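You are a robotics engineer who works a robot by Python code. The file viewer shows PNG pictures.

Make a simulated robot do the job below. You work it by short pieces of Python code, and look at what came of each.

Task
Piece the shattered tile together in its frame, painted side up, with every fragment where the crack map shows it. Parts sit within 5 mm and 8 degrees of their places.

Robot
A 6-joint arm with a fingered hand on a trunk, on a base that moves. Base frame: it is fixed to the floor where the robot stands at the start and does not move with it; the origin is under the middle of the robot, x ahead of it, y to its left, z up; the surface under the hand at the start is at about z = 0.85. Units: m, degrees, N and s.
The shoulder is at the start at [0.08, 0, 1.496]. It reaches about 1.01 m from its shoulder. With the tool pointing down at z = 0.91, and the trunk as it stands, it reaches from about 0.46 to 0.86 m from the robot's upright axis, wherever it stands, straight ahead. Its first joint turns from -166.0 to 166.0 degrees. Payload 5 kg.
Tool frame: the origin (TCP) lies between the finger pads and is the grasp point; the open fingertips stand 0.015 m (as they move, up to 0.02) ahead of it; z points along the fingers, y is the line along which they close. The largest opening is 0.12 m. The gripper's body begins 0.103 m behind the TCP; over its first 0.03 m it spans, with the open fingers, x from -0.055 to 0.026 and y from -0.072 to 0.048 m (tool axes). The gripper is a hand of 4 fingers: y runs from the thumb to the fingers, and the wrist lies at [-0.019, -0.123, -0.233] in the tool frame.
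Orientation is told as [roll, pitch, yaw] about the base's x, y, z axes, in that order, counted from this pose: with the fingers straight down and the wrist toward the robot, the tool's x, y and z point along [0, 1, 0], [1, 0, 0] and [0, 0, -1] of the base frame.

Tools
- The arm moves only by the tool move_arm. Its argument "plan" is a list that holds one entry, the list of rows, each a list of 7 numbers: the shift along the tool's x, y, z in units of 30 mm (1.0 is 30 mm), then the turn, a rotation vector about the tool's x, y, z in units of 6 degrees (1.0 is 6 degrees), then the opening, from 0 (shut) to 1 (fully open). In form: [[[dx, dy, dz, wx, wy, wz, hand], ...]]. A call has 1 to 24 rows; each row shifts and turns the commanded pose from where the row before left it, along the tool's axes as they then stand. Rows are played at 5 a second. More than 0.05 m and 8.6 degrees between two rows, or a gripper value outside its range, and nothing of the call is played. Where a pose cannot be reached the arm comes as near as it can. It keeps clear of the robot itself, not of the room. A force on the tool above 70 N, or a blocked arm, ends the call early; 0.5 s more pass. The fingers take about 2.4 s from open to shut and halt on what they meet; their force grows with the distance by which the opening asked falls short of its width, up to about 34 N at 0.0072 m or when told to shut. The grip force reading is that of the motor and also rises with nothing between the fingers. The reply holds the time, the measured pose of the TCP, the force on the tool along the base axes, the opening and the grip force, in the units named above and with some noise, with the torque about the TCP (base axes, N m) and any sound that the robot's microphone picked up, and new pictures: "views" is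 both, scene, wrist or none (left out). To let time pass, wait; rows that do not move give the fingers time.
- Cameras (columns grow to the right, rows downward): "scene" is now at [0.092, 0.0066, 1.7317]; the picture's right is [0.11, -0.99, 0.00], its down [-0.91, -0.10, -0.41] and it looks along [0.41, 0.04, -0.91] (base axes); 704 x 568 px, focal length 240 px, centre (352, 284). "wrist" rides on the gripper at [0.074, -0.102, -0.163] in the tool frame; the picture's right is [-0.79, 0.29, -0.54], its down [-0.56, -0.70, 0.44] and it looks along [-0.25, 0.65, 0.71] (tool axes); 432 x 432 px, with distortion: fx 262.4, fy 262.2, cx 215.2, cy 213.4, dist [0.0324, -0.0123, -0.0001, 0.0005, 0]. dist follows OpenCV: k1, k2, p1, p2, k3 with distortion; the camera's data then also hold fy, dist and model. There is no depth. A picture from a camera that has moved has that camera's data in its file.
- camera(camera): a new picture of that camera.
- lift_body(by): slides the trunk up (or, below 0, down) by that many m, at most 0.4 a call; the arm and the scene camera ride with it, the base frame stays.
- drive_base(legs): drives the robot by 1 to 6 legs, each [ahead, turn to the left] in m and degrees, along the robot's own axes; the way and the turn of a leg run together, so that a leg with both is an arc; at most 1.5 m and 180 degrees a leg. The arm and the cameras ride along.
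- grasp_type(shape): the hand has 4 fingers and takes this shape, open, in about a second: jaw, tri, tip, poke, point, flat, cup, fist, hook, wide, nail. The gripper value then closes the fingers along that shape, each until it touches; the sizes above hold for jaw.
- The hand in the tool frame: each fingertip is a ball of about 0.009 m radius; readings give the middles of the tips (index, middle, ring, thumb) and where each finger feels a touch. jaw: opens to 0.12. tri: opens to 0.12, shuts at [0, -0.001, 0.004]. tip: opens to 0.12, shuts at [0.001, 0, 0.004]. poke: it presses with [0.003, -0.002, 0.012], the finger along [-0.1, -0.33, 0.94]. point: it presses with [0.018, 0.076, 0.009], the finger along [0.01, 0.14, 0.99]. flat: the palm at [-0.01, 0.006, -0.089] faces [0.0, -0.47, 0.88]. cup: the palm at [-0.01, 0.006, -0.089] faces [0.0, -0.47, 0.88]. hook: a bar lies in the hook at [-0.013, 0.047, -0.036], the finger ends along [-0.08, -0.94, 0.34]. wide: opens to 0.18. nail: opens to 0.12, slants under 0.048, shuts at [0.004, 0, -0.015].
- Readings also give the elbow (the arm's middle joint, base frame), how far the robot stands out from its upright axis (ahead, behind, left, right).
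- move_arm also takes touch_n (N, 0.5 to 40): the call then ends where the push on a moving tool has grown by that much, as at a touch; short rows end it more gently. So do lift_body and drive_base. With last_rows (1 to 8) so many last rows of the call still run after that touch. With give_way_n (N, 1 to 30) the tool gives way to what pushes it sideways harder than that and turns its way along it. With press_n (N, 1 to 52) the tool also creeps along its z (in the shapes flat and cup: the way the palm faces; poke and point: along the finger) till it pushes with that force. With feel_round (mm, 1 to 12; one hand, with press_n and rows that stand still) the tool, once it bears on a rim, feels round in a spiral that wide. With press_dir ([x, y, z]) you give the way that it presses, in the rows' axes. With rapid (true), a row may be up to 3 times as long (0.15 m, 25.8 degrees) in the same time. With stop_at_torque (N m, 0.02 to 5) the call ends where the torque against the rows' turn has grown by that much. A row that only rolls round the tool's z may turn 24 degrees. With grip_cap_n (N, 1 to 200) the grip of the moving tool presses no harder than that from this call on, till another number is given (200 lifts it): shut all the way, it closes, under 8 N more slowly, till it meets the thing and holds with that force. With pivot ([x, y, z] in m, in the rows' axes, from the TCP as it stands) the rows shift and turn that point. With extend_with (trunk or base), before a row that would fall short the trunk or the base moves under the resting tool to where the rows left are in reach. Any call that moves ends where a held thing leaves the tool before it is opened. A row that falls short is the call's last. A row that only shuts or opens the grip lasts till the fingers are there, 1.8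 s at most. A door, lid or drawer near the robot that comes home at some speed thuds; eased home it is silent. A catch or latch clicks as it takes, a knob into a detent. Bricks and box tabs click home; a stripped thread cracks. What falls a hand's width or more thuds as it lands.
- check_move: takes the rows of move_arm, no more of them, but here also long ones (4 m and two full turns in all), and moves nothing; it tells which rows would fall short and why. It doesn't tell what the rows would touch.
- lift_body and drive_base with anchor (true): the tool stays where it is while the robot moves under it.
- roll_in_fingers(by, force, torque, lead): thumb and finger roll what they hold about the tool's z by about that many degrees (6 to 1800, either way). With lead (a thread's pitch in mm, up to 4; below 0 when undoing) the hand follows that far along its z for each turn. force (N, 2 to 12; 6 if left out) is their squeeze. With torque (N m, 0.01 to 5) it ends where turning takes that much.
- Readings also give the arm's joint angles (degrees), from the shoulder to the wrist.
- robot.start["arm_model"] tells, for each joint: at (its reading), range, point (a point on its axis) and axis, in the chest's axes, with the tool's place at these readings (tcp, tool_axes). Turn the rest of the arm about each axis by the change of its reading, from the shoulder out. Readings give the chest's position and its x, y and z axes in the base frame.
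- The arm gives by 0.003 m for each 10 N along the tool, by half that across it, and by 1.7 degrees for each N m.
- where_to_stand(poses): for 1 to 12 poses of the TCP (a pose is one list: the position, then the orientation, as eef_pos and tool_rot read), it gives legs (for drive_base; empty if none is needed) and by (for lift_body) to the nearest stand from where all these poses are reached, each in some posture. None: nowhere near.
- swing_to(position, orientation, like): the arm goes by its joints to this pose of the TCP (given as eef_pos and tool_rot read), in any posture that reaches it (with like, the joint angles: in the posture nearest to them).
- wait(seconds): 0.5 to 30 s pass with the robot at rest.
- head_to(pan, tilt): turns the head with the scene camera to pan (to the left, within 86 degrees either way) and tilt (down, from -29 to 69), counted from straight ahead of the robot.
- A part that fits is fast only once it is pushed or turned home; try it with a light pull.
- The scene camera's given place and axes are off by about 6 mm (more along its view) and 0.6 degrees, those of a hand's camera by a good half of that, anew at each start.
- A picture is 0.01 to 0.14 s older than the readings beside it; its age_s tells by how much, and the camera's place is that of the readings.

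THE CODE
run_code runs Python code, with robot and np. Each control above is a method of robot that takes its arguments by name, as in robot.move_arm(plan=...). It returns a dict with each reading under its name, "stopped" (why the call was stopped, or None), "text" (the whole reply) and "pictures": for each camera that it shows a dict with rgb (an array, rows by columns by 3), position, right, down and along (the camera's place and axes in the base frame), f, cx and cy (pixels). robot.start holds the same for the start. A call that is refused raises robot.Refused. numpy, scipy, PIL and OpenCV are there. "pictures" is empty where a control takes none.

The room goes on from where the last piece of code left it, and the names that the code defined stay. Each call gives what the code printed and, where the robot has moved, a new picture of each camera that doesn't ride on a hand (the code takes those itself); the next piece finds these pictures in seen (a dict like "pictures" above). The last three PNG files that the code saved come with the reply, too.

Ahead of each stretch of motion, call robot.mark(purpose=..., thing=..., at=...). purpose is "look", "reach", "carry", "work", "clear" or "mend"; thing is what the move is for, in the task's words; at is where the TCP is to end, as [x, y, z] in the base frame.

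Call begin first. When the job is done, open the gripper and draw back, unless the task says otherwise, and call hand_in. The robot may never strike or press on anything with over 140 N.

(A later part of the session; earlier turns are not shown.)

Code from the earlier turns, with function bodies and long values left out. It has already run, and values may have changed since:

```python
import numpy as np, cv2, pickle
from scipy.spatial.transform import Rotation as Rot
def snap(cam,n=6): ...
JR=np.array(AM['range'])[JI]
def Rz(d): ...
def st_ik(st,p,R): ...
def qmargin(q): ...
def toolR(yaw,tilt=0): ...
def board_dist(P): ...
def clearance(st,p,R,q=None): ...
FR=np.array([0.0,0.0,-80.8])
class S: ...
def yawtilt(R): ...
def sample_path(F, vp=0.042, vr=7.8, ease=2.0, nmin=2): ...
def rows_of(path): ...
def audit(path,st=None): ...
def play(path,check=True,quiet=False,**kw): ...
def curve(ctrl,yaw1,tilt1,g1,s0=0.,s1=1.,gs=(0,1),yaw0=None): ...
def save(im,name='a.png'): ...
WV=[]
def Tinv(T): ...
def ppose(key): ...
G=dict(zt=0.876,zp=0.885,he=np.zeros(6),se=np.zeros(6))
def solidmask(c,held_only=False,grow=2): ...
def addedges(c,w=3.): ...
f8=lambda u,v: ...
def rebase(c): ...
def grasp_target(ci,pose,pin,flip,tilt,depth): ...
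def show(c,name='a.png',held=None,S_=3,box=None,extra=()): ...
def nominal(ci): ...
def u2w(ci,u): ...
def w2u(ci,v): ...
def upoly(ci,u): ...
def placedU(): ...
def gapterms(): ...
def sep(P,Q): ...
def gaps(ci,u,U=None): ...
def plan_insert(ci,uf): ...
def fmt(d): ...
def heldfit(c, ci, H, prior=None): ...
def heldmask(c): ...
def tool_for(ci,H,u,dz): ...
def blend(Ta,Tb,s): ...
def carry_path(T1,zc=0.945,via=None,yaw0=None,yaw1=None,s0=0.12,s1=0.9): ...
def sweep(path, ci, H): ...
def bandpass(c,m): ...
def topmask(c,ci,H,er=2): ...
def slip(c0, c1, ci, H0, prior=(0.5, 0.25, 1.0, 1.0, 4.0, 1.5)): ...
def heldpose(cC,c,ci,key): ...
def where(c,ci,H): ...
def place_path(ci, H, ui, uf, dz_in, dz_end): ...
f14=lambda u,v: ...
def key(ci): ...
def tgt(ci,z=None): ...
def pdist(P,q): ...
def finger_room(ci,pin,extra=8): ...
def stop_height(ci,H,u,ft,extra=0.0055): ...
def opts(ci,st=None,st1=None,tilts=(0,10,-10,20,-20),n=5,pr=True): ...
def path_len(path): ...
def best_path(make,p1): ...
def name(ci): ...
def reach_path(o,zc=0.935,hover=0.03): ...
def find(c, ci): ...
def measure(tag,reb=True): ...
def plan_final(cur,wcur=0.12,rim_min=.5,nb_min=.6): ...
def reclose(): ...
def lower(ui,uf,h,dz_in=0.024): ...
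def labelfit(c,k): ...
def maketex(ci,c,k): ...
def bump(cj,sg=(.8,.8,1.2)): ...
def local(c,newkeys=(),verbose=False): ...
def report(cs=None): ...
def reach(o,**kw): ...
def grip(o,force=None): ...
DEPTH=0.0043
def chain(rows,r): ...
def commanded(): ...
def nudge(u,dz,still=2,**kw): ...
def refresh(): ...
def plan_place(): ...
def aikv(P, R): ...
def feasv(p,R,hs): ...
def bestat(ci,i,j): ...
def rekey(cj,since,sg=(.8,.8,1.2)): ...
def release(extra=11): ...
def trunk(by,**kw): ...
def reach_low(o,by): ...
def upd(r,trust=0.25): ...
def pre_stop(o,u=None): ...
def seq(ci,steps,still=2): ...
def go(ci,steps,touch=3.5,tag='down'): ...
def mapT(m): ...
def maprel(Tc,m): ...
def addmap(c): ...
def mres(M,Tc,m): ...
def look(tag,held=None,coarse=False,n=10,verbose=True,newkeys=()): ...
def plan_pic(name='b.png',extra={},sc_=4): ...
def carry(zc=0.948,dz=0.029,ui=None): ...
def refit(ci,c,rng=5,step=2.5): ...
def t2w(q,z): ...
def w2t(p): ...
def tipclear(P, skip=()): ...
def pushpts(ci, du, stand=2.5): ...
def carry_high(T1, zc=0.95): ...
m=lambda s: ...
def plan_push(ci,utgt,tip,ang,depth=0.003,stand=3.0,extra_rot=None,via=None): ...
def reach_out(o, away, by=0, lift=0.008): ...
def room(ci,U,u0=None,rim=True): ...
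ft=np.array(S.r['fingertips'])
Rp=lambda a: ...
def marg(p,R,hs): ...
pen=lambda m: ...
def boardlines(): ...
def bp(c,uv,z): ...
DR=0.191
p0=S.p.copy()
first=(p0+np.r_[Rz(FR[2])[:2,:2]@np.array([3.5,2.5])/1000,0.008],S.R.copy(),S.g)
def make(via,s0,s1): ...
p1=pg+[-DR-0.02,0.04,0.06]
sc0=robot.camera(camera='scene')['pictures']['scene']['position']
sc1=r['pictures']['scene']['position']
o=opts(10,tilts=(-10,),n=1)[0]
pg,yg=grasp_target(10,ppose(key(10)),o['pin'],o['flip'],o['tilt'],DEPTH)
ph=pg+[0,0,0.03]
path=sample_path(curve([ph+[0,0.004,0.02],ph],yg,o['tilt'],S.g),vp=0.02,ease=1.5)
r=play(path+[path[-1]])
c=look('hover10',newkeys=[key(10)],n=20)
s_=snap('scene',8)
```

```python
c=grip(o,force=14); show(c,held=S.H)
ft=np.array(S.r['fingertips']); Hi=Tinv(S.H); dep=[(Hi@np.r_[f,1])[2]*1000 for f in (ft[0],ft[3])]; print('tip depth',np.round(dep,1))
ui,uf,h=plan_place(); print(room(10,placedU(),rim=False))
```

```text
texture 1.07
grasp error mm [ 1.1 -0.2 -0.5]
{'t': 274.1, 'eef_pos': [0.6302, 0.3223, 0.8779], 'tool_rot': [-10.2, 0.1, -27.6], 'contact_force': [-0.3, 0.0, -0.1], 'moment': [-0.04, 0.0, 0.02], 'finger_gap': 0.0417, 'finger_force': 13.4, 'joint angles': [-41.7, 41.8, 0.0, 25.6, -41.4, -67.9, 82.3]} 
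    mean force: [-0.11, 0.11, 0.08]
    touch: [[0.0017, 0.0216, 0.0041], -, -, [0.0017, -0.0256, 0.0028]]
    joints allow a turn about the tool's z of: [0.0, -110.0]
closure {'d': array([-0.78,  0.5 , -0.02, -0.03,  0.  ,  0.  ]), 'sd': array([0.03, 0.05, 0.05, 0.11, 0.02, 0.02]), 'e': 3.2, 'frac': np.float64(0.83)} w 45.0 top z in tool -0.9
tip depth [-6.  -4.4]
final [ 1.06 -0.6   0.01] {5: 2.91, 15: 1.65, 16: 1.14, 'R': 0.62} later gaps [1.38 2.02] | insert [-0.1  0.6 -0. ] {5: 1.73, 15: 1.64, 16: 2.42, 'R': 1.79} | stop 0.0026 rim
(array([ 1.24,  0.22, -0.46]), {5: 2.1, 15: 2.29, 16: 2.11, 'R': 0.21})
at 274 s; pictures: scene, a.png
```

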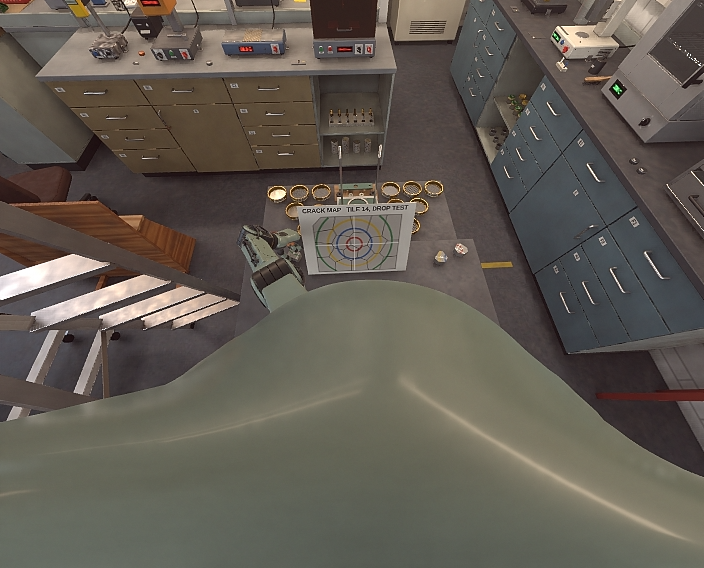

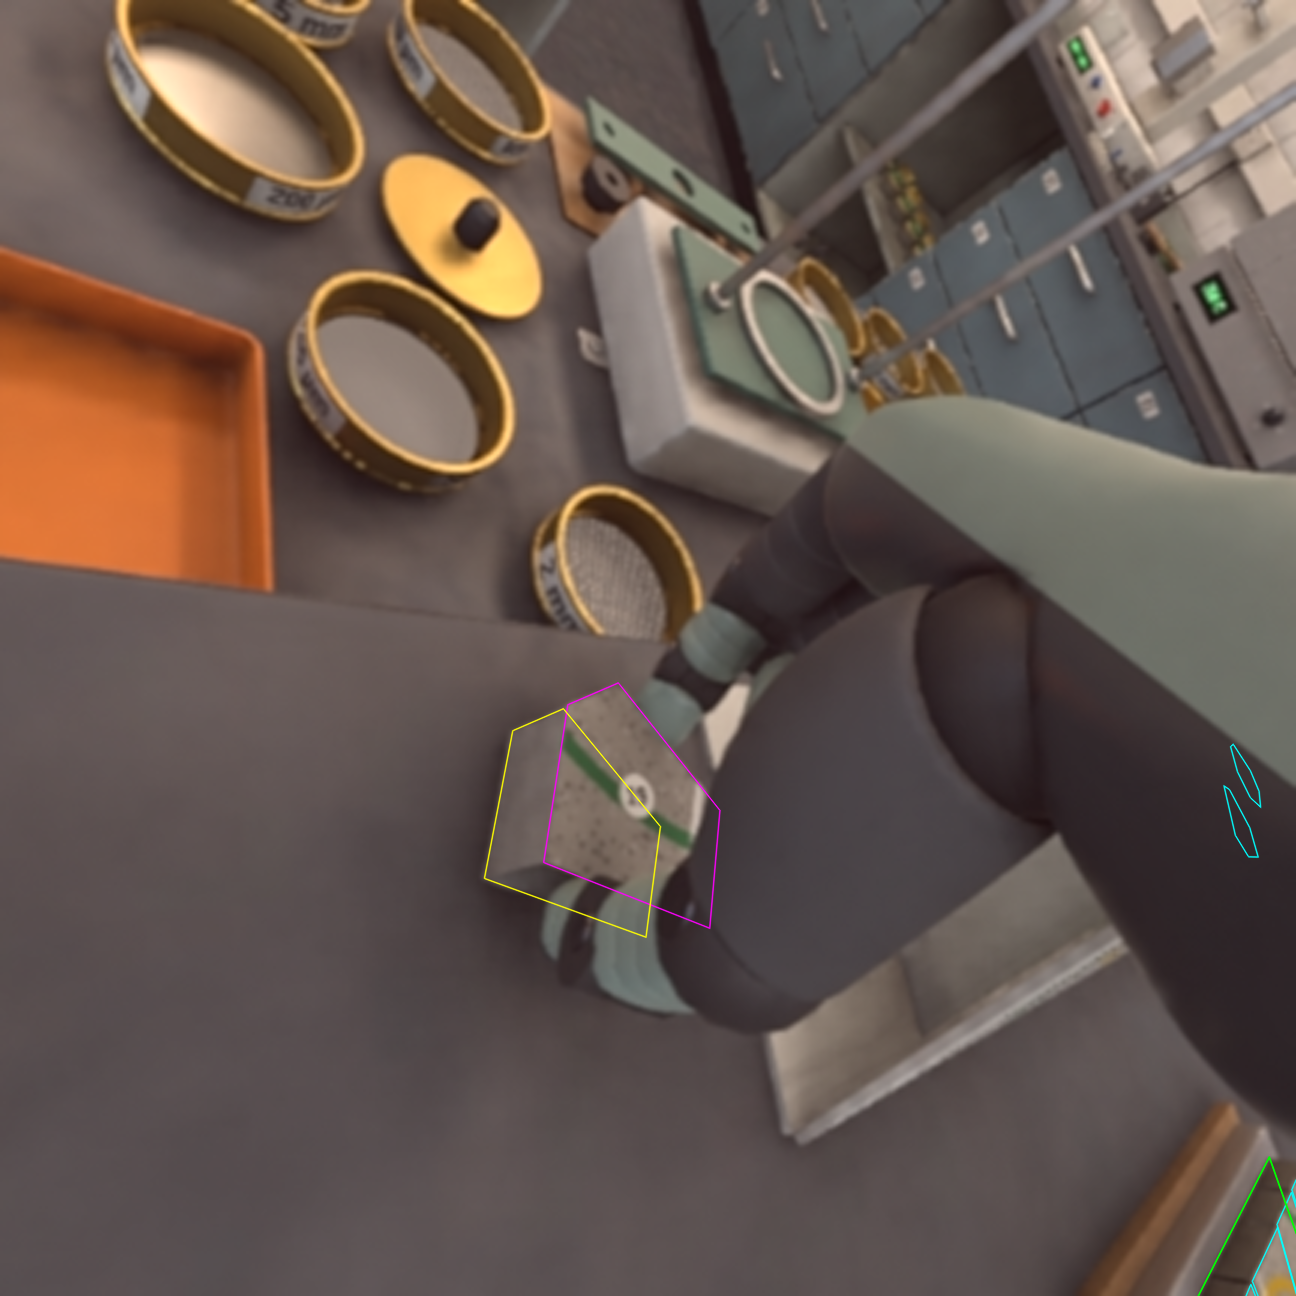

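```python
def carry_via(T1,mid,zc=0.948,s0=.2,s1=.92):
    p0=S.p.copy(); p1=T1[:3,3]; y1,t1=yawtilt(T1[:3,:3]); E=Rot.from_matrix(T1[:3,:3]@toolR(y1,t1).T).as_rotvec(); up=lambda p,z:np.r_[p[:2],z]
    F0=curve([up(p0,zc-.005)]+[np.array(m) for m in mid]+[up(p1,zc+.012),up(p1,zc),p1],y1,t1,S.g,s0,s1)
    def F(s):
        p,R,g=F0(s); return p,Rot.from_rotvec(E*s).as_matrix()@R,g
    return sample_path(F,vp=lambda s:0.016+0.026*min(1,s/.15,(1-s)/.25))
ui=np.array([0.6,0.4,-0.2]); T1=tool_for(10,S.H,ui,0.0275); best=None
for m1 in ([.56,.38,.955],[.5,.38,.955]):
  for m2 in ([.42,.36,.96],[.46,.3,.96],[.36,.3,.96]):
    for m3 in ([.44,.05,.96],[.5,0,.96],[.40,.05,.96]):
      for s0,s1 in ((.2,.92),(.1,.8),(.3,.95),(.1,.92)):
        path=carry_via(T1,[m1,m2,m3],s0=s0,s1=s1); a=audit(path); cl=[clearance(S.st,p,R)[0] for p,R,g in path]; pc=min(board_dist(np.array([p for p,R,g in path])))-0.04
        sc_=a['n']+10*path_len(path)+max(0,2-a['margin'])*2+max(0,.009-min(cl))*3000+max(0,.025-min(cl[5:]))*1000+max(0,a['dq']-14)*.6+max(0,.02-pc)*1000
        if best is None or sc_<best[0]: best=(sc_,path,a,(m1,m2,m3,s0,s1),pc)
sc_,path,a,info,pc=best; print(a,info,pc,sweep(path,10,S.H))
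for p,R,g in path: print(np.round(p,3),np.round(yawtilt(R)),np.round(clearance(S.st,p,R),3),np.round(st_ik(S.st,p,R)))
print(JR)
```

```text
{'n': 21, 'margin': -4.0, 'board': 0.009, 'elbow': 0.182, 'dq': 20} ([0.5, 0.38, 0.955], [0.42, 0.36, 0.96], [0.44, 0.05, 0.96], 0.1, 0.8) 0.03321077266560613 0.0035
[0.629 0.322 0.883] [-28. -10.] [0.009 0.301] [-42.  39.  31. -40. -70.  80.]
[0.623 0.325 0.9  ] [-28. -10.] [0.012 0.285] [-42.  36.  40. -39. -75.  77.]
[0.601 0.331 0.918] [-26. -10.] [0.009 0.263] [-44.  31.  52. -38. -81.  72.]
[0.573 0.333 0.932] [-18. -10.] [0.015 0.237] [-46.  24.  66. -37. -83.  63.]
[0.548 0.329 0.94 ] [-11. -10.] [0.02  0.217] [-47.  19.  76. -36. -82.  55.]
[0.526 0.318 0.945] [ -3. -10.] [0.024 0.203] [-47.  13.  85. -34. -81.  48.]
[0.507 0.302 0.949] [  4. -10.] [0.03  0.192] [-47.   7.  93. -31. -79.  39.]
[0.49  0.28  0.952] [ 12. -10.] [0.037 0.185] [-45.   2. 100. -27. -76.  30.]
[0.475 0.254 0.954] [ 19. -10.] [0.048 0.182] [-41.  -4. 107. -22. -72.  20.]
[0.461 0.224 0.955] [ 27. -10.] [0.064 0.183] [-36.  -9. 112. -15. -68.   8.]
[0.45  0.19  0.956] [ 34. -10.] [0.081 0.186] [-29. -13. 116.  -6. -65.  -8.]
[0.439 0.153 0.957] [ 42. -10.] [0.098 0.19 ] [-20. -17. 119.   6. -65. -26.]
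[0.429 0.114 0.957] [ 49. -10.] [0.114 0.193] [ -8. -19. 120.  18. -68. -46.]
[0.421 0.075 0.956] [ 56. -10.] [0.13  0.193] [  4. -19. 120.  28. -75. -64.]
[0.413 0.036 0.956] [ 63. -10.] [0.146 0.19 ] [ 14. -17. 119.  34. -85. -79.]
[ 0.405 -0.004  0.954] [ 70. -10.] [0.161 0.187] [ 24. -14. 116.  38. -94. -92.]
[ 0.398 -0.043  0.951] [ 78. -10.] [0.177 0.183] [  31.  -10.  113.   39. -103. -103.]
[ 0.39  -0.081  0.947] [ 85. -10.] [0.191 0.182] [  37.   -6.  108.   39. -111. -114.]
[ 0.384 -0.111  0.937] [ 86. -10.] [0.198 0.182] [  41.   -4.  104.   38. -113. -119.]
[ 0.381 -0.12   0.92 ] [ 86. -10.] [0.194 0.182] [  43.   -3.  101.   37. -111. -122.]
[ 0.381 -0.121  0.914] [ 86. -10.] [0.191 0.182] [  43.   -3.  100.   37. -110. -123.]
[[-164.  164.]
 [ -66.  124.]
 [   2.  147.]
 [-164.  164.]
 [-115.  115.]
 [-172.  172.]]
at 274 s; pictures: none, as the robot has not moved
```

```python
def score(path,skip=5):
    a=audit(path); cl=[clearance(S.st,p,R)[0] for p,R,g in path]; pc=min(board_dist(np.array([p for p,R,g in path])))-0.04
    return a['n']+10*path_len(path)+max(0,1-a['margin'])*4+max(0,.009-min(cl))*3000+max(0,.025-min(cl[skip:]))*1000+max(0,a['dq']-14)*.6+max(0,.02-pc)*1000,a,pc
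res_=[]
for m1 in ([.5,.39,.955],):
  for m2 in ([.42,.36,.96],[.46,.3,.96]):
    for m3 in ([.52,.05,.955],[.58,0.02,.955],[.55,-.08,.955],[.64,-.02,.955]):
      for s0,s1 in ((.1,.8),(.1,.65),(.05,.55),(.2,.92)):
        path=carry_via(T1,[m1,m2,m3],zc=0.943,s0=s0,s1=s1); sc_,a,pc=score(path); res_.append((sc_,path,a,(m1,m2,m3,s0,s1),pc))
res_.sort(key=lambda t:t[0]); sc_,path,a,info,pc=res_[0]; print(a,info,pc,sweep(path,10,S.H))
for p,R,g in path: print(np.round(p,3),np.round(yawtilt(R)),np.round(clearance(S.st,p,R),3),np.round(st_ik(S.st,p,R)))
print(robot.check_move(plan=[rows_of(path)[:24]])['text'])
```

```text
{'n': 24, 'margin': 1.1, 'board': 0.009, 'elbow': 0.182, 'dq': 15} ([0.5, 0.39, 0.955], [0.42, 0.36, 0.96], [0.52, 0.05, 0.955], 0.1, 0.65) 0.0350269447827218 0.0035
[0.629 0.322 0.883] [-28. -10.] [0.009 0.301] [-42.  39.  31. -40. -70.  80.]
[0.622 0.326 0.899] [-28. -10.] [0.013 0.286] [-43.  36.  40. -39. -75.  77.]
[0.602 0.333 0.916] [-25. -10.] [0.011 0.264] [-44.  31.  52. -38. -80.  72.]
[0.581 0.336 0.927] [-18. -10.] [0.017 0.241] [-46.  26.  63. -37. -81.  64.]
[0.564 0.335 0.934] [-10. -10.] [0.023 0.224] [-46.  21.  72. -36. -80.  56.]
[0.548 0.33  0.939] [ -3. -10.] [0.026 0.211] [-47.  16.  79. -34. -78.  48.]
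[0.534 0.322 0.943] [  4. -10.] [0.028 0.201] [-46.  12.  86. -31. -76.  40.]
[0.521 0.311 0.946] [ 12. -10.] [0.03  0.193] [-45.   8.  92. -28. -73.  31.]
[0.51  0.297 0.948] [ 19. -10.] [0.031 0.188] [-43.   4.  97. -23. -71.  22.]
[0.5   0.279 0.95 ] [ 27. -10.] [0.034 0.184] [-40.   0. 102. -17. -68.  11.]
[0.491 0.259 0.952] [ 34. -10.] [0.038 0.182] [-36.  -3. 106. -10. -66.  -1.]
[0.483 0.236 0.953] [ 42. -10.] [0.046 0.182] [-30.  -6. 109.  -1. -65. -14.]
[0.475 0.209 0.953] [ 49. -10.] [0.059 0.183] [-24.  -8. 111.   8. -66. -29.]
[0.467 0.18  0.954] [ 56. -10.] [0.073 0.183] [-17. -10. 113.  17. -69. -44.]
[0.46  0.147 0.954] [ 64. -10.] [0.087 0.184] [ -9. -11. 114.  25. -74. -59.]
[0.452 0.111 0.954] [ 71. -10.] [0.103 0.184] [ -0. -10. 113.  32. -82. -73.]
[0.443 0.072 0.953] [ 78. -10.] [0.12  0.183] [  8.  -9. 112.  36. -90. -86.]
[0.434 0.033 0.952] [ 84. -10.] [0.137 0.182] [ 16.  -8. 110.  38. -98. -96.]
[ 0.424 -0.006  0.95 ] [ 86. -10.] [0.151 0.182] [  23.   -7.  109.   39. -103. -103.]
[ 0.413 -0.044  0.947] [ 86. -10.] [0.166 0.182] [  29.   -6.  108.   39. -107. -108.]
[ 0.4   -0.08   0.943] [ 86. -10.] [0.181 0.182] [  35.   -5.  106.   39. -110. -114.]
[ 0.388 -0.109  0.935] [ 86. -10.] [0.193 0.182] [  40.   -4.  104.   38. -112. -119.]
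[ 0.381 -0.12   0.92 ] [ 86. -10.] [0.194 0.182] [  43.   -3.  101.   37. -111. -122.]
[ 0.381 -0.121  0.914] [ 86. -10.] [0.191 0.182] [  43.   -3.  100.   37. -110. -123.]
every row is in reach
fingertips at the last pose, as now bent (base frame): [[0.385, -0.094, 0.909], [0.383, -0.124, 0.975], [0.402, -0.13, 0.988], [0.381, -0.152, 0.911]]
at 274 s; pictures: scene
```

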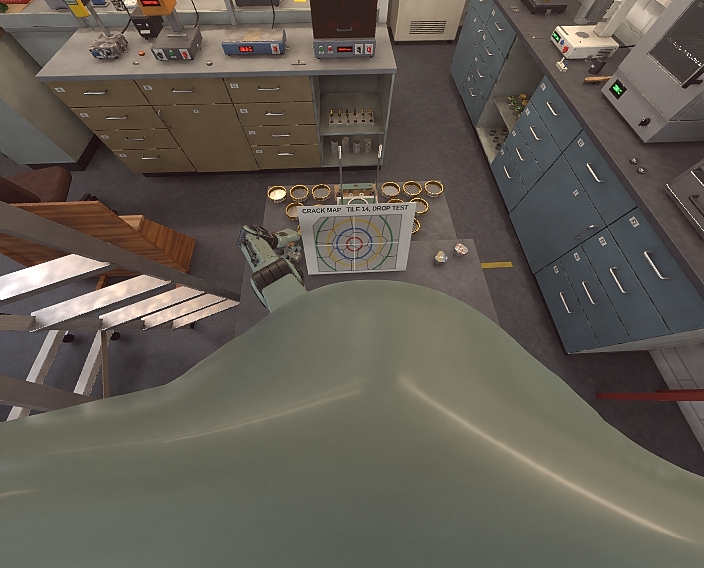

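```python
T1=tool_for(10,S.H,ui,0.029); path=carry_via(T1,list(info[:3]),zc=0.943,s0=info[3],s1=info[4]); print(audit(path),sweep(path,10,S.H))
robot.mark(purpose='carry',thing=name(10),at=tool_for(10,S.H,uf,0)[:3,3].tolist()); r=play(path); assert not r['stopped']
for c_ in WV[116:120]:
    for k in list(c_['F']):
        if k[1].startswith('placed'): c_['F'].pop(k)
c=measure('hoverplace10'); refresh(); ui,uf,h=plan_place(); show(c,held=S.H); report([5,15,16,14])
```

```text
{'n': 24, 'margin': 1.0, 'board': 0.009, 'elbow': 0.182, 'dq': 15} 0.005
{'t': 279.5, 'eef_pos': [0.382, -0.1207, 0.9153], 'tool_rot': [-10.4, 0.0, 86.0], 'contact_force': [0.1, 0.6, -2.3], 'moment': [-0.01, 0.0, -0.01], 'finger_gap': 0.0382, 'finger_force': 14.2, 'joint angles': [42.3, -3.0, 0.0, 99.6, 36.9, -110.3, -122.9]} 
    touch: [[0.0017, 0.0211, 0.0043], -, -, [0.0015, -0.0242, 0.0027]]
    joints allow a turn about the tool's z of: [60.0, -10.0]
  6:BAD d(0.1,0.1,0.2) e28 f0.7  7: d(0.0,0.0,-0.3) e7 f0.8  11: d(0.0,0.1,-0.0) e12 f0.7  12:BAD d(0.0,-0.1,-0.3) e15 f0.7  13: d(-0.0,-0.0,-0.0) e6 f0.8  14: d(-0.6,0.4,-0.9) e5 f1.0  15: d(-0.0,0.0,0.0) e4 f1.0  16: d(0.0,-0.0,-0.1) e3 f1.2  17: d(0.0,-0.0,0.1) e6 f0.9  18: d(-0.0,0.0,0.2) e5 f0.9  19: d(0.0,0.0,-0.1) e4 f1.0
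chi med 7.5 [(381, 120, (14, 'placed3')), (58, 114, (11, 'placed8')), (54, 115, (17, 'placed14')), (54, 114, (17, 'placed14'))]
view 120 dv [ 0.18 -0.59  0.29 -0.13 -0.04  0.03] sd [0.04 0.08 0.12] edges [1, 5, 6] map 0
slip {'d': array([1.39, 0.24, 0.67, 0.03, 0.93, 0.31]), 'sd': array([0.12, 0.18, 0.27, 0.26, 0.23, 0.16]), 'ncc': 0.983}
rebase (array([ 1.6, -0.6, -1.2]), array([ 0.17, -0.27,  0.16]))
held u [ 1.    1.02 -0.28] bottom [0.84 0.79] dz 26.8 tilt [0.3 0.6] {5: 1.57, 15: 2.48, 16: 2.61, 'R': 0.71}
zp-zt 9.09 top z in tool -1.0 rebase (array([-0. ,  0.1,  0. ]), array([-0.02, -0.  , -0.01]))
held u [ 0.9   1.05 -0.31] bottom [0.75 0.83] dz 26.8 tilt [0.28 0.57] {5: 1.52, 15: 2.49, 16: 2.63, 'R': 0.82}
final [ 1.06 -0.57 -0.01] {5: 2.89, 15: 1.78, 16: 1.12, 'R': 0.66} later gaps [1.38 2.03] | insert [-0.13  0.58 -0.02] {5: 1.76, 15: 1.71, 16: 2.34, 'R': 1.85} | stop 0.0018 rim
  cell 5 u [ 1.35  0.92 -0.14] sd [0.08 0.07 0.04] {4: 2.27, 'R': 0.29, 'T': 0.81}
  cell 15 u [ 0.7  -0.67 -0.02] sd [0.08 0.09 0.07] {14: 1.69, 16: 0.9, 19: 0.64, 'B': 1.1}
  cell 16 u [ 0.46 -0.41 -0.54] sd [0.09 0.09 0.07] {15: 0.9, 'R': 1.04, 'B': 1.16}
  cell 14 u [ 0.52 -0.34  0.42] sd [0.08 0.08 0.14] {13: 1.78, 15: 1.69, 19: 1.31}
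at 279 s; pictures: scene, a.png
```

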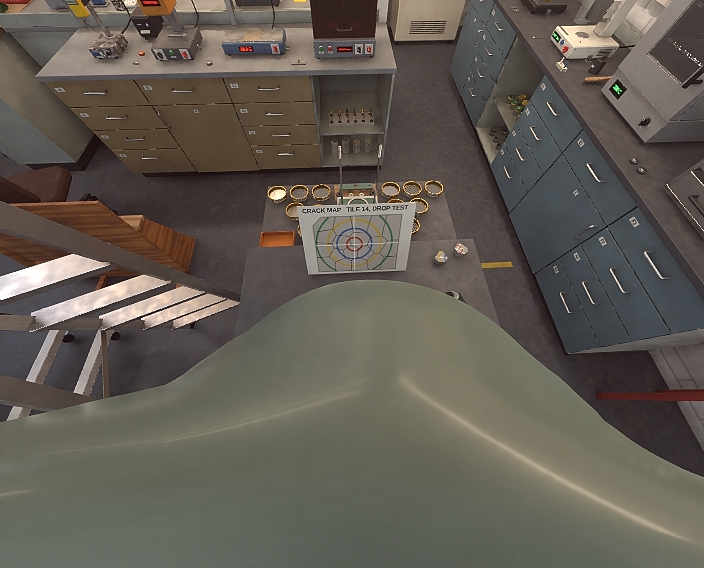

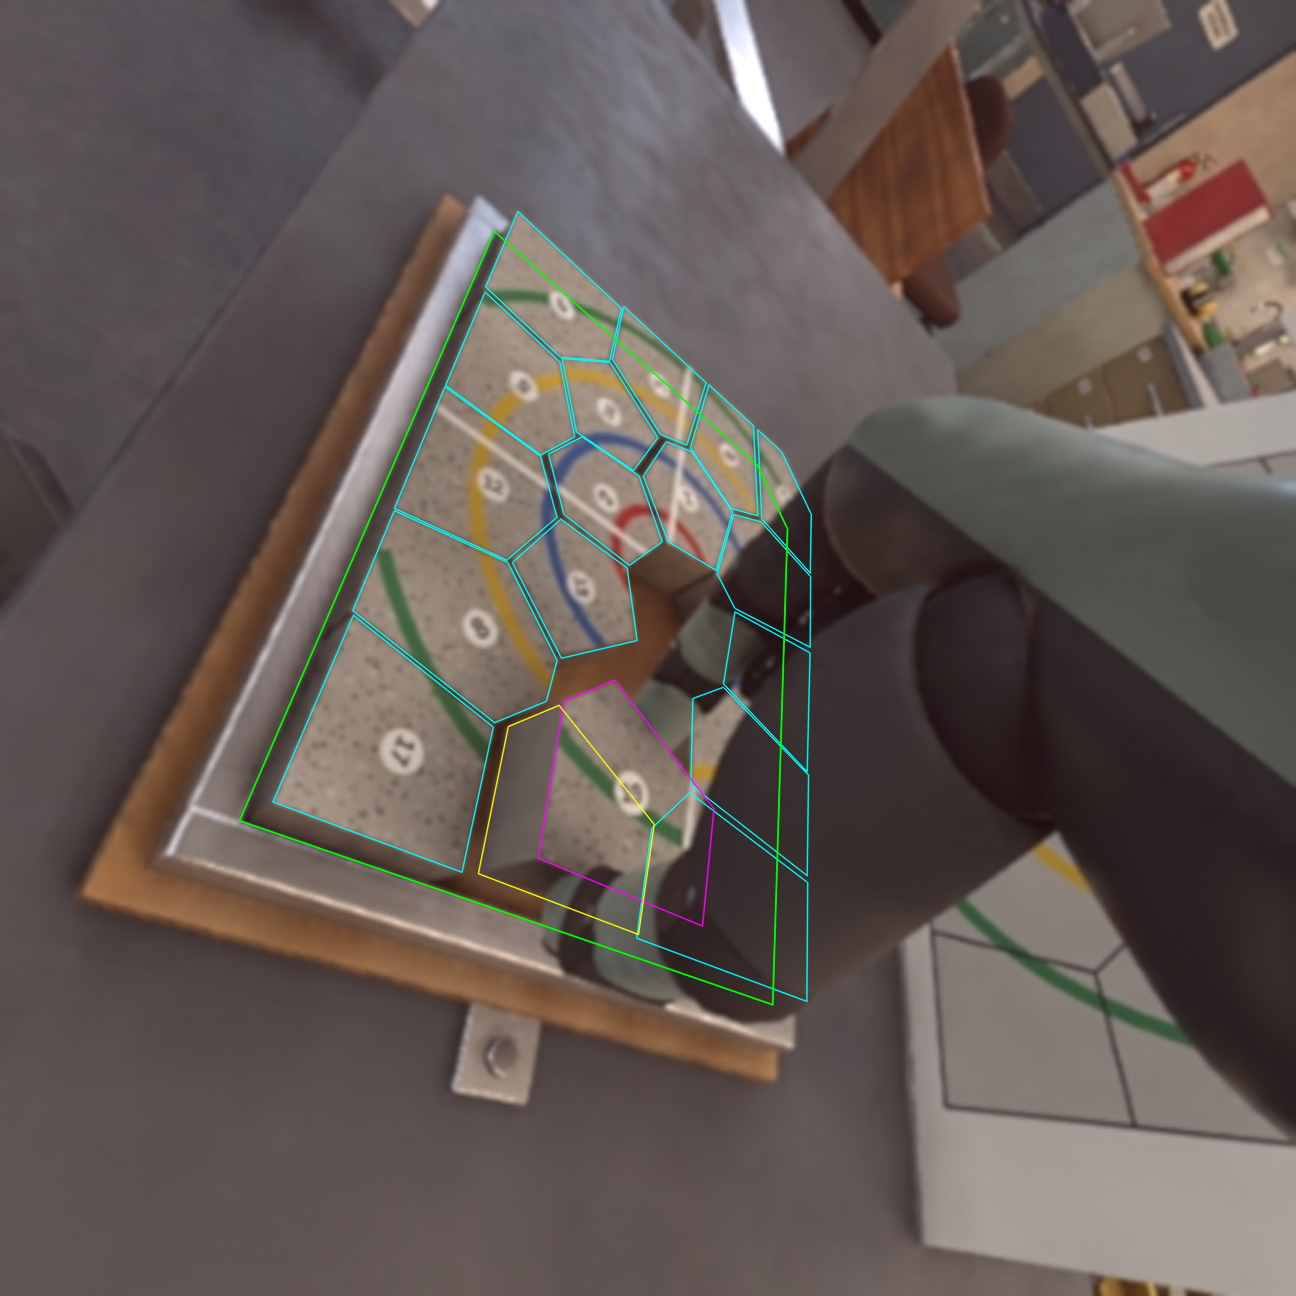

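```python
rekey(14,120); local(WV[-1],[key(14)]); report([14])
a0=np.array([0.5,0.45,-0.2]); a1=np.array([-0.3,0.4,0.]); uf2=np.array([0.9,-0.3,0.])
c=go(10,[(a0,0.0255),(a0,0.0215),((a0+a1)/2,0.0175),(a1,0.014),(a1,0.010),((a1+uf2)/2,0.0065),(uf2,0.0035)],touch=3); show(c,held=S.H)
```

```text
cell 14 u [ 0.04 -0.88 -0.4 ] sd [0.06 0.05 0.22] {13: 1.55, 15: 1.69, 19: 0.66}
{'t': 281.4, 'eef_pos': [0.3807, -0.1211, 0.8936], 'tool_rot': [-11.0, 0.4, 85.9], 'contact_force': [-0.1, -0.4, -2.0], 'moment': [0.02, -0.01, 0.01], 'finger_gap': 0.0382, 'finger_force': 14.2, 'joint angles': [42.6, -3.4, 0.0, 96.6, 36.0, -107.1, -125.6]} 
    mean force: [0.1, -0.4, -1.97]
    touch: [[0.0017, 0.0211, 0.0039], -, -, [0.0025, -0.0239, 0.0028]]
    joints allow a turn about the tool's z of: [60.0, -20.0]
  6:BAD d(0.3,0.3,-0.1) e31 f0.6  7: d(0.0,0.0,-0.2) e7 f0.7  11:BAD d(0.0,0.1,0.5) e19 f0.7  12:BAD d(0.1,0.0,-0.0) e20 f0.7  13: d(-0.0,-0.0,-0.1) e6 f0.8  14: d(-0.0,-0.0,-0.1) e5 f1.0  15: d(-0.0,0.0,0.0) e4 f1.0  16: d(0.0,0.0,0.0) e3 f0.9  17: d(0.0,0.1,-0.1) e6 f0.9  18: d(-0.0,0.0,0.1) e5 f0.9  19: d(-0.0,-0.0,-0.0) e4 f1.0
chi med 7.3 [(51, 115, (17, 'placed14')), (40, 115, (11, 'placed8')), (20, 115, (13, 'placed6')), (19, 120, (13, 'placed6'))]
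view 121 dv [ 0.16 -0.53  0.5  -0.05  0.04  0.01] sd [0.02 0.07 0.1 ] edges [5, 6] map 0
slip {'d': array([ 1.1 ,  0.34,  0.58,  0.24,  1.04, -0.48]), 'sd': array([0.13, 0.18, 0.28, 0.28, 0.23, 0.16]), 'ncc': 0.981}
held u [ 1.37 -0.38  0.36] bottom [ 1.6  -0.52] dz 5.4 tilt [-0.59  0.25] {5: 2.7, 15: 2.15, 16: 1.03, 'R': -0.02}
at 281 s; pictures: scene, a.png
```

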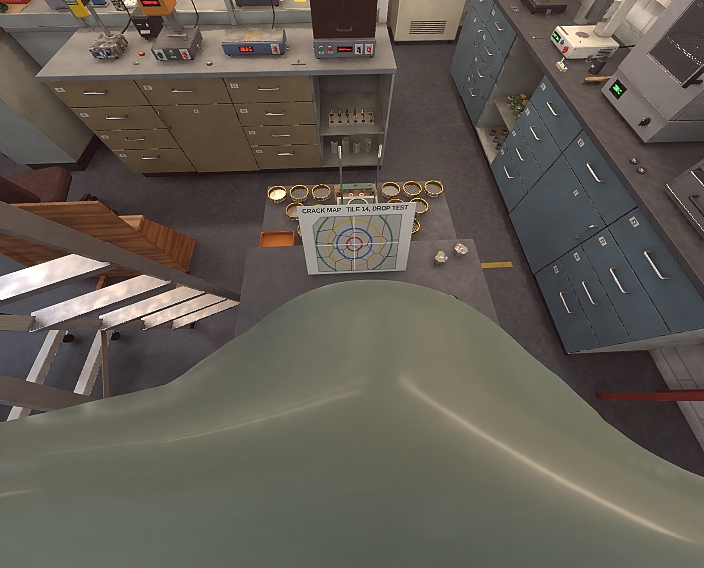

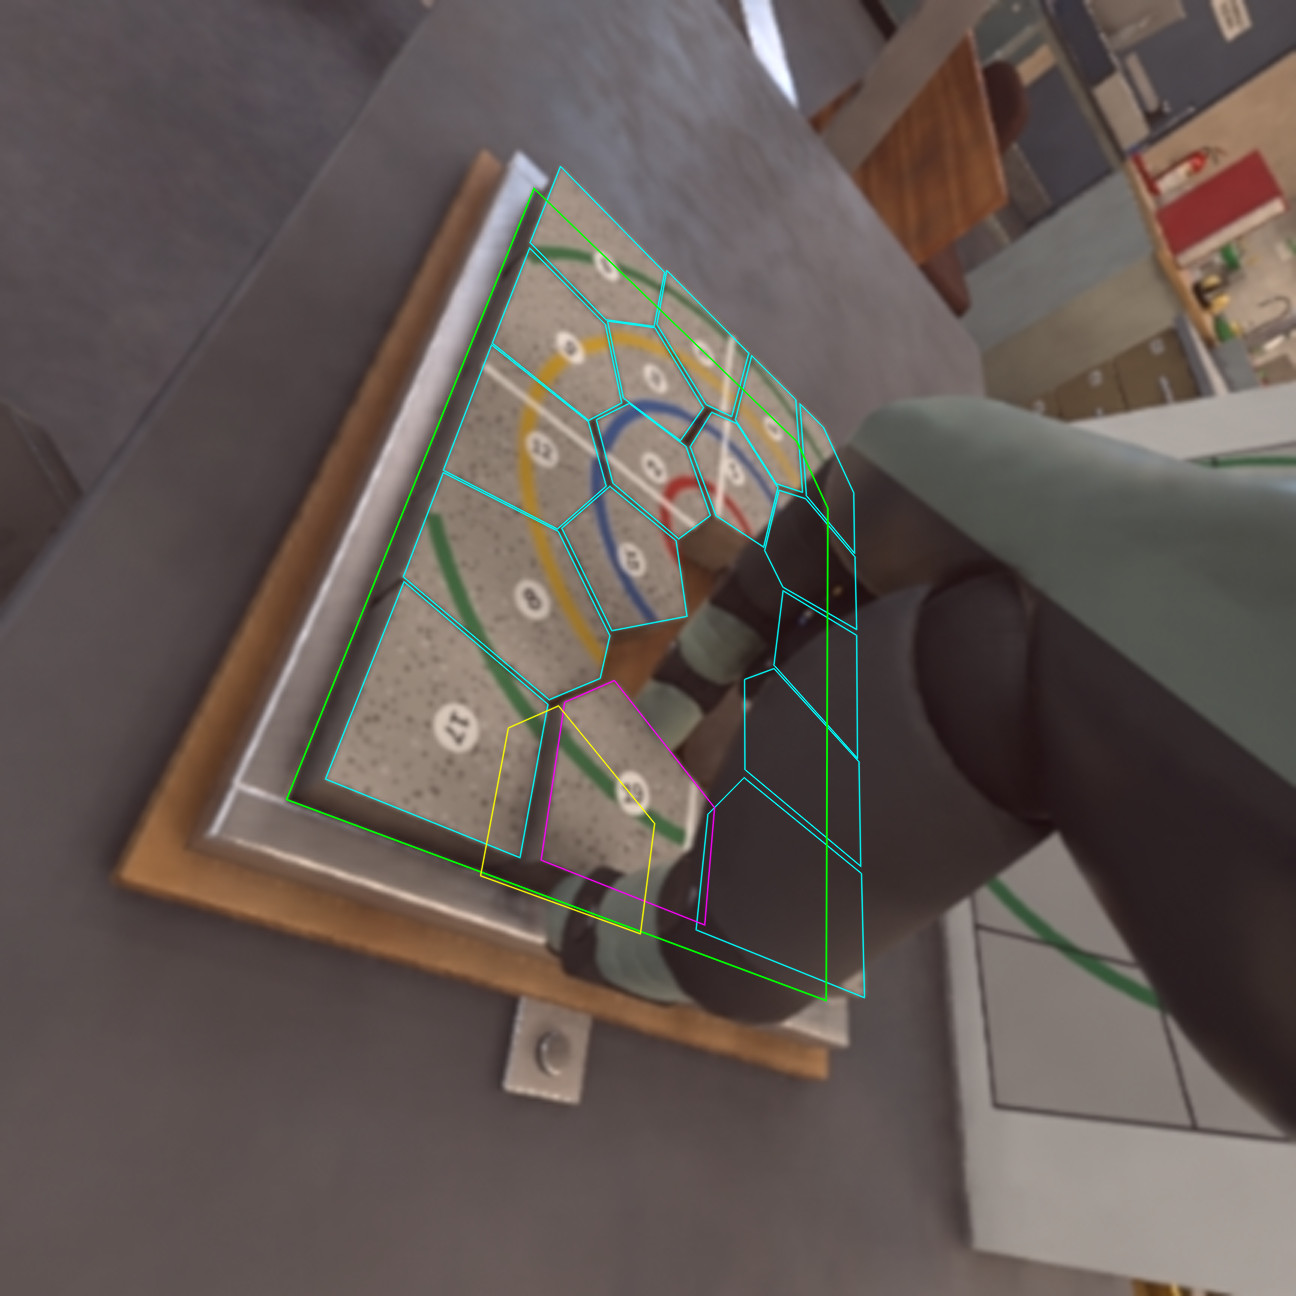

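```python
c=nudge(np.array([1.1,-0.3,0.1]),0.0026,still=1,touch_n=2.5)
if S.dz<0.005:
    c=release()
    if key(10) not in c['F']: refit(10,c)
    show(c)
```

```text
{'t': 282.0, 'eef_pos': [0.3803, -0.1204, 0.8898], 'tool_rot': [-10.9, -0.1, 85.9], 'contact_force': [-0.5, -0.7, -2.8], 'moment': [0.0, 0.02, 0.0], 'finger_gap': 0.0382, 'finger_force': 13.9, 'joint angles': [42.8, -3.2, 0.0, 95.5, 36.2, -106.9, -126.0]} 
    touch: [[0.002, 0.0208, 0.004], -, -, [0.0017, -0.0234, 0.0034]]
    joints allow a turn about the tool's z of: [60.0, -20.0]
  6:BAD d(0.2,0.3,0.4) e33 f0.6  7: d(0.0,-0.0,0.1) e7 f0.7  11:BAD d(0.0,0.2,0.2) e25 f0.7  12:BAD d(0.1,-0.1,-0.1) e22 f0.7  13: d(-0.0,-0.0,-0.1) e6 f0.8  14: d(-0.0,-0.0,-0.0) e5 f0.9  15: d(-0.0,0.0,0.1) e4 f1.0  16: d(0.0,0.0,0.1) e3 f0.9  17: d(0.0,0.1,-0.2) e6 f0.9  18: d(-0.0,0.0,0.0) e5 f0.9  19: d(0.0,-0.0,-0.0) e4 f1.0
chi med 7.4 [(52, 115, (17, 'placed14')), (39, 115, (11, 'placed8')), (21, 115, (13, 'placed6')), (18, 120, (13, 'placed6'))]
view 122 dv [ 0.14  0.09 -0.   -0.05  0.01  0.03] sd [0.02 0.07 0.1 ] edges [5, 6] map 0
slip {'d': array([ 1.08,  0.28,  0.47,  0.37,  0.86, -0.73]), 'sd': array([0.13, 0.18, 0.28, 0.28, 0.24, 0.16]), 'ncc': 0.98}
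held u [ 1.   -0.47  0.58] bottom [ 1.09 -0.56] dz 2.1 tilt [-0.25  0.17] {5: 2.66, 15: 1.73, 16: 0.95, 'R': 0.39}
{'t': 283.7, 'eef_pos': [0.3804, -0.1212, 0.8898], 'tool_rot': [-10.9, 0.0, 85.9], 'contact_force': [-0.4, -0.4, 0.1], 'moment': [-0.02, -0.02, -0.02], 'finger_gap': 0.0553, 'finger_force': 0.1, 'joint angles': [42.8, -3.2, 0.0, 95.6, 36.2, -106.9, -126.0]} 
    mean force: [0.01, 0.12, -0.58]
    joints allow a turn about the tool's z of: [60.0, -20.0]
  6:BAD d(0.2,0.2,0.7) e22 f0.6  7: d(-0.0,-0.0,0.2) e7 f0.7  10: d(0.0,0.0,0.0) e4 f0.8  11:BAD d(-0.1,0.1,0.3) e15 f0.7  12:BAD d(0.1,-0.0,-0.2) e21 f0.7  13: d(-0.0,0.0,-0.1) e6 f0.8  14: d(0.0,0.0,-0.0) e5 f0.9  15: d(-0.0,0.0,-0.0) e4 f0.9  16: d(-0.0,-0.0,0.0) e4 f1.1  17: d(0.0,0.0,-0.1) e6 f0.9  18: d(-0.0,0.0,0.2) e5 f0.9  19: d(0.0,0.0,0.0) e4 f1.0
chi med 7.4 [(18, 120, (13, 'placed6')), (18, 123, (16, 'placed6')), (16, 120, (18, 'placed13')), (16, 120, (16, 'placed5'))]
view 123 dv [-0.09  0.2   0.18 -0.04 -0.02 -0.  ] sd [0.09 0.1  0.11] edges [5, 6] map 0
fit shift on release [-0.13 -0.16 -0.58]
  cell 10 u [ 0.87 -0.63  0.  ] sd [0.11 0.07 0.1 ] {5: 2.96, 15: 1.63, 16: 0.9, 'R': 0.86}
  cell 15 u [ 0.57 -0.6   0.1 ] sd [0.08 0.07 0.11] {10: 1.63, 14: 1.54, 16: 0.85, 19: 0.5, 'B': 1.14}
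  cell 16 u [ 0.37 -0.28 -0.61] sd [0.11 0.08 0.11] {10: 0.9, 15: 0.85, 'R': 1.09, 'B': 1.27}
  cell 5 u [ 1.35  0.92 -0.14] sd [0.8 0.8 1.2] {4: 2.27, 10: 2.96, 'R': 0.29, 'T': 0.81}
at 284 s; pictures: scene, a.png
```

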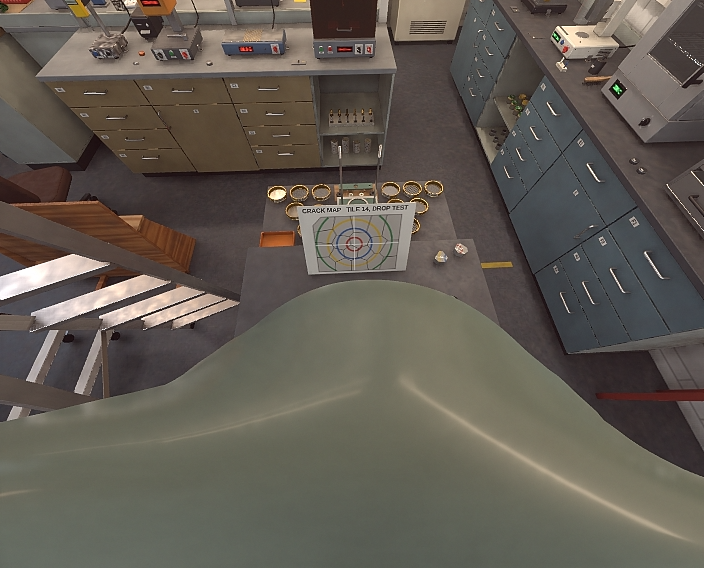

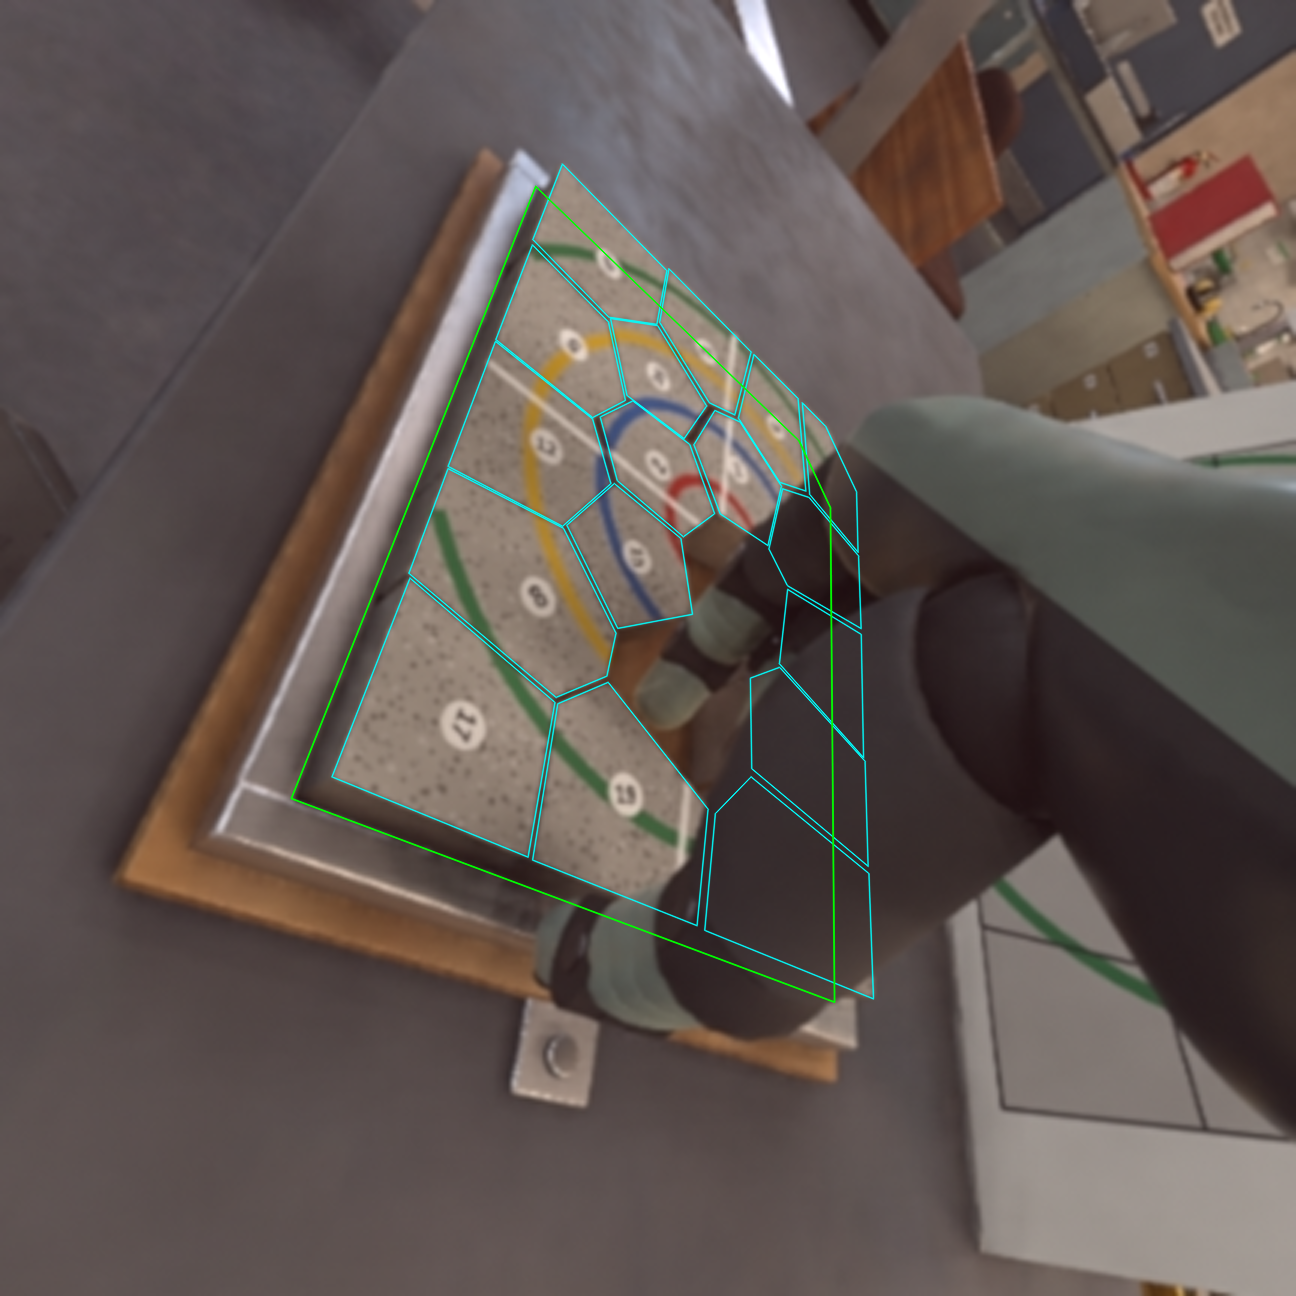

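```python
for d0 in (-0.15,-0.165,-0.18):
    for d1 in (0.06,0.045,0.03): print(d0,d1,end=' '); opts(9,st=S.base+(d0,),st1=S.base+(d1,),tilts=(0,-5,5,-10),n=1); print()
o=opts(9,st=S.base+(-0.17,),st1=S.base+(0.06,),tilts=(0,-5),n=3)[0]
pg,yg=grasp_target(9,ppose(key(9)),o['pin'],o['flip'],o['tilt'],DEPTH); print(pg,yg)
for f in (0.5,.6,.7,.8,.9):
    p=S.p+(pg-S.p)*f; p[2]=0.945; R=toolR(86+(yg-86)*f,0)
    print(f,np.round(p,3),[round(qmargin(st_ik(S.base+(z,),p,R))) for z in (0.06,0,-0.06,-0.12,-0.17)],np.round(clearance(S.base+(-0.17,),p,R),3))
print(room(9,placedU()))
```

```text
-0.15 0.06 9 0 c0.7 nb[10, 8] dev4 off0 mg12 w46 tl-5 64>-103 m12,0 board0.098 room0.048

-0.15 0.045 9 0 c1.1 nb[10, 8] dev8 off0 mg11 w46 tl-5 68>-99 m11,1 board0.096 room0.045

-0.15 0.03 9 0 c1.9 nb[10, 8] dev12 off-1 mg9 w47 tl-5 72>-95 m6,1 board0.093 room0.043

-0.165 0.06 9 0 c0.1 nb[10, 8] dev4 off0 mg12 w46 tl0 64>-103 m7,4 board0.101 room0.048

-0.165 0.045 9 0 c0.3 nb[10, 8] dev4 off0 mg12 w46 tl0 64>-103 m7,2 board0.101 room0.048

-0.165 0.03 9 0 c1.9 nb[10, 8] dev12 off-1 mg9 w47 tl-5 72>-95 m9,1 board0.093 room0.043

-0.18 0.06 9 0 c0.1 nb[10, 8] dev4 off0 mg12 w46 tl0 64>-103 m9,4 board0.101 room0.048

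-0.18 0.045 9 0 c0.3 nb[10, 8] dev4 off0 mg12 w46 tl0 64>-103 m9,2 board0.101 room0.048

-0.18 0.03 9 0 c0.8 nb[10, 8] dev8 off0 mg11 w46 tl0 68>-99 m2,2 board0.099 room0.045

9 0 c0.1 nb[10, 8] dev4 off0 mg12 w46 tl0 64>-103 m8,4 board0.101 room0.048
9 1 c0.7 nb[10, 8] dev4 off0 mg12 w46 tl-5 64>-103 m10,0 board0.098 room0.048
9 2 c0.8 nb[10, 8] dev8 off0 mg11 w46 tl-5 68>-99 m9,3 board0.096 room0.045
[ 0.68308791 -0.31792507  0.87930942] 64.65177493987119
0.5 [ 0.532 -0.22   0.945] [7, -1, -8, -14, -19] [0.069 0.042]
0.6 [ 0.562 -0.239  0.945] [12, 3, -4, -10, -15] [0.052 0.061]
0.7 [ 0.592 -0.259  0.945] [18, 8, 1, -6, -11] [0.046 0.083]
0.8 [ 0.623 -0.279  0.945] [-4, 15, 6, -1, -6] [0.054 0.109]
0.9 [ 0.653 -0.298  0.945] [-99, -5, 13, 5, -1] [0.074 0.142]
(array([ 0.21,  0.19, -0.44]), {4: 2.13, 5: 2.7, 10: 2.23, 14: 2.28, 15: 2.15})
at 284 s; pictures: none, as the robot has not moved
```

```python
by=-0.222; o=opts(9,st=S.base+(0.06+by,),st1=S.base+(0.06,),tilts=(0,),n=1)[0]
pg,yg=grasp_target(9,ppose(key(9)),o['pin'],o['flip'],o['tilt'],DEPTH); p1=pg+[0,0,0.03-by]; p0=S.p.copy()
def make(via,s0,s1):
    ctrl=[np.r_[p0[:2],0.93],np.r_[p0[:2]+(p1-p0)[:2]*.1,0.97]]+([np.r_[via[0],1.04]] if via else [])+[p1]
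    return sample_path(curve(ctrl,yg,o['tilt'],(o['pin']['w']+15)/120,s0+.08,1.0,gs=(.3,.8)),vp=lambda s:0.018+0.026*min(1,s/.2))
path,a=best_path(make,p1); ft=np.array(S.r['fingertips'])
for p,R,g in path: print(np.round(p,3),np.round(yawtilt(R)),np.round(clearance(S.st,p,R),3),np.round(st_ik(S.st,p,R)),fmt(tipclear(p+R@ft[0])),fmt(tipclear(p+R@ft[3])))
print([np.round(clearance(S.base+(0.06+b,),p1+[0,0,b],path[-1][1]),3) for b in (0,-.1,-.15,by)],robot.check_move(plan=[rows_of(path)])['text'])
```

```text
9 0 c0.1 nb[10, 8] dev4 off0 mg12 w46 tl0 64>-103 m6,4 board0.101 room0.048
path {'n': 13, 'margin': 1.0, 'board': 0.063, 'elbow': 0.182, 'dq': 12} bow 0.2 s0 0.05
[ 0.381 -0.122  0.897] [ 86. -11.] [0.185 0.182] [  43.   -3.   97.   36. -108. -126.] {10: 6.39} {10: 6.3}
[ 0.392 -0.128  0.92 ] [ 85. -11.] [0.185 0.183] [  43.   -2.   99.   37. -110. -122.] {} {}
[ 0.421 -0.144  0.944] [82. -9.] [0.169 0.186] [  41.    3.   98.   38. -112. -115.] {} {}
[ 0.453 -0.162  0.962] [80. -8.] [0.148 0.193] [  40.    8.   95.   38. -112. -111.] {} {}
[ 0.486 -0.18   0.978] [78. -7.] [0.126 0.204] [  39.   13.   90.   39. -112. -107.] {} {}
[ 0.519 -0.199  0.994] [76. -6.] [0.104 0.219] [  39.   19.   85.   39. -111. -104.] {} {}
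[ 0.552 -0.218  1.01 ] [74. -5.] [0.083 0.238] [  38.   25.   78.   38. -110. -102.] {} {}
[ 0.585 -0.237  1.026] [72. -4.] [0.068 0.263] [  38.   31.   71.   38. -108. -101.] {} {}
[ 0.617 -0.257  1.044] [70. -3.] [0.063 0.293] [  37.   38.   62.   38. -106. -100.] {} {}
[ 0.647 -0.277  1.064] [69. -2.] [0.07  0.331] [  37.   45.   52.   37. -103. -100.] {} {}
[ 0.673 -0.297  1.088] [67. -1.] [0.086 0.378] [  37.   53.   40.   37. -100. -100.] {} {}
[ 0.685 -0.313  1.117] [65. -0.] [0.108 0.417] [  38.   59.   32.   36.  -98. -100.] {} {}
[ 0.683 -0.318  1.131] [65.  0.] [0.118 0.417] [  38.   59.   34.   37. -100.  -98.] {} {}
[array([0.118, 0.417]), array([0.1  , 0.317]), array([0.099, 0.267]), array([0.1  , 0.195])] every row is in reach
fingertips at the last pose, as now bent (base frame): [[0.699, -0.285, 1.126], [0.693, -0.326, 1.187], [0.709, -0.34, 1.197], [0.667, -0.352, 1.127]]
at 284 s; pictures: scene
```

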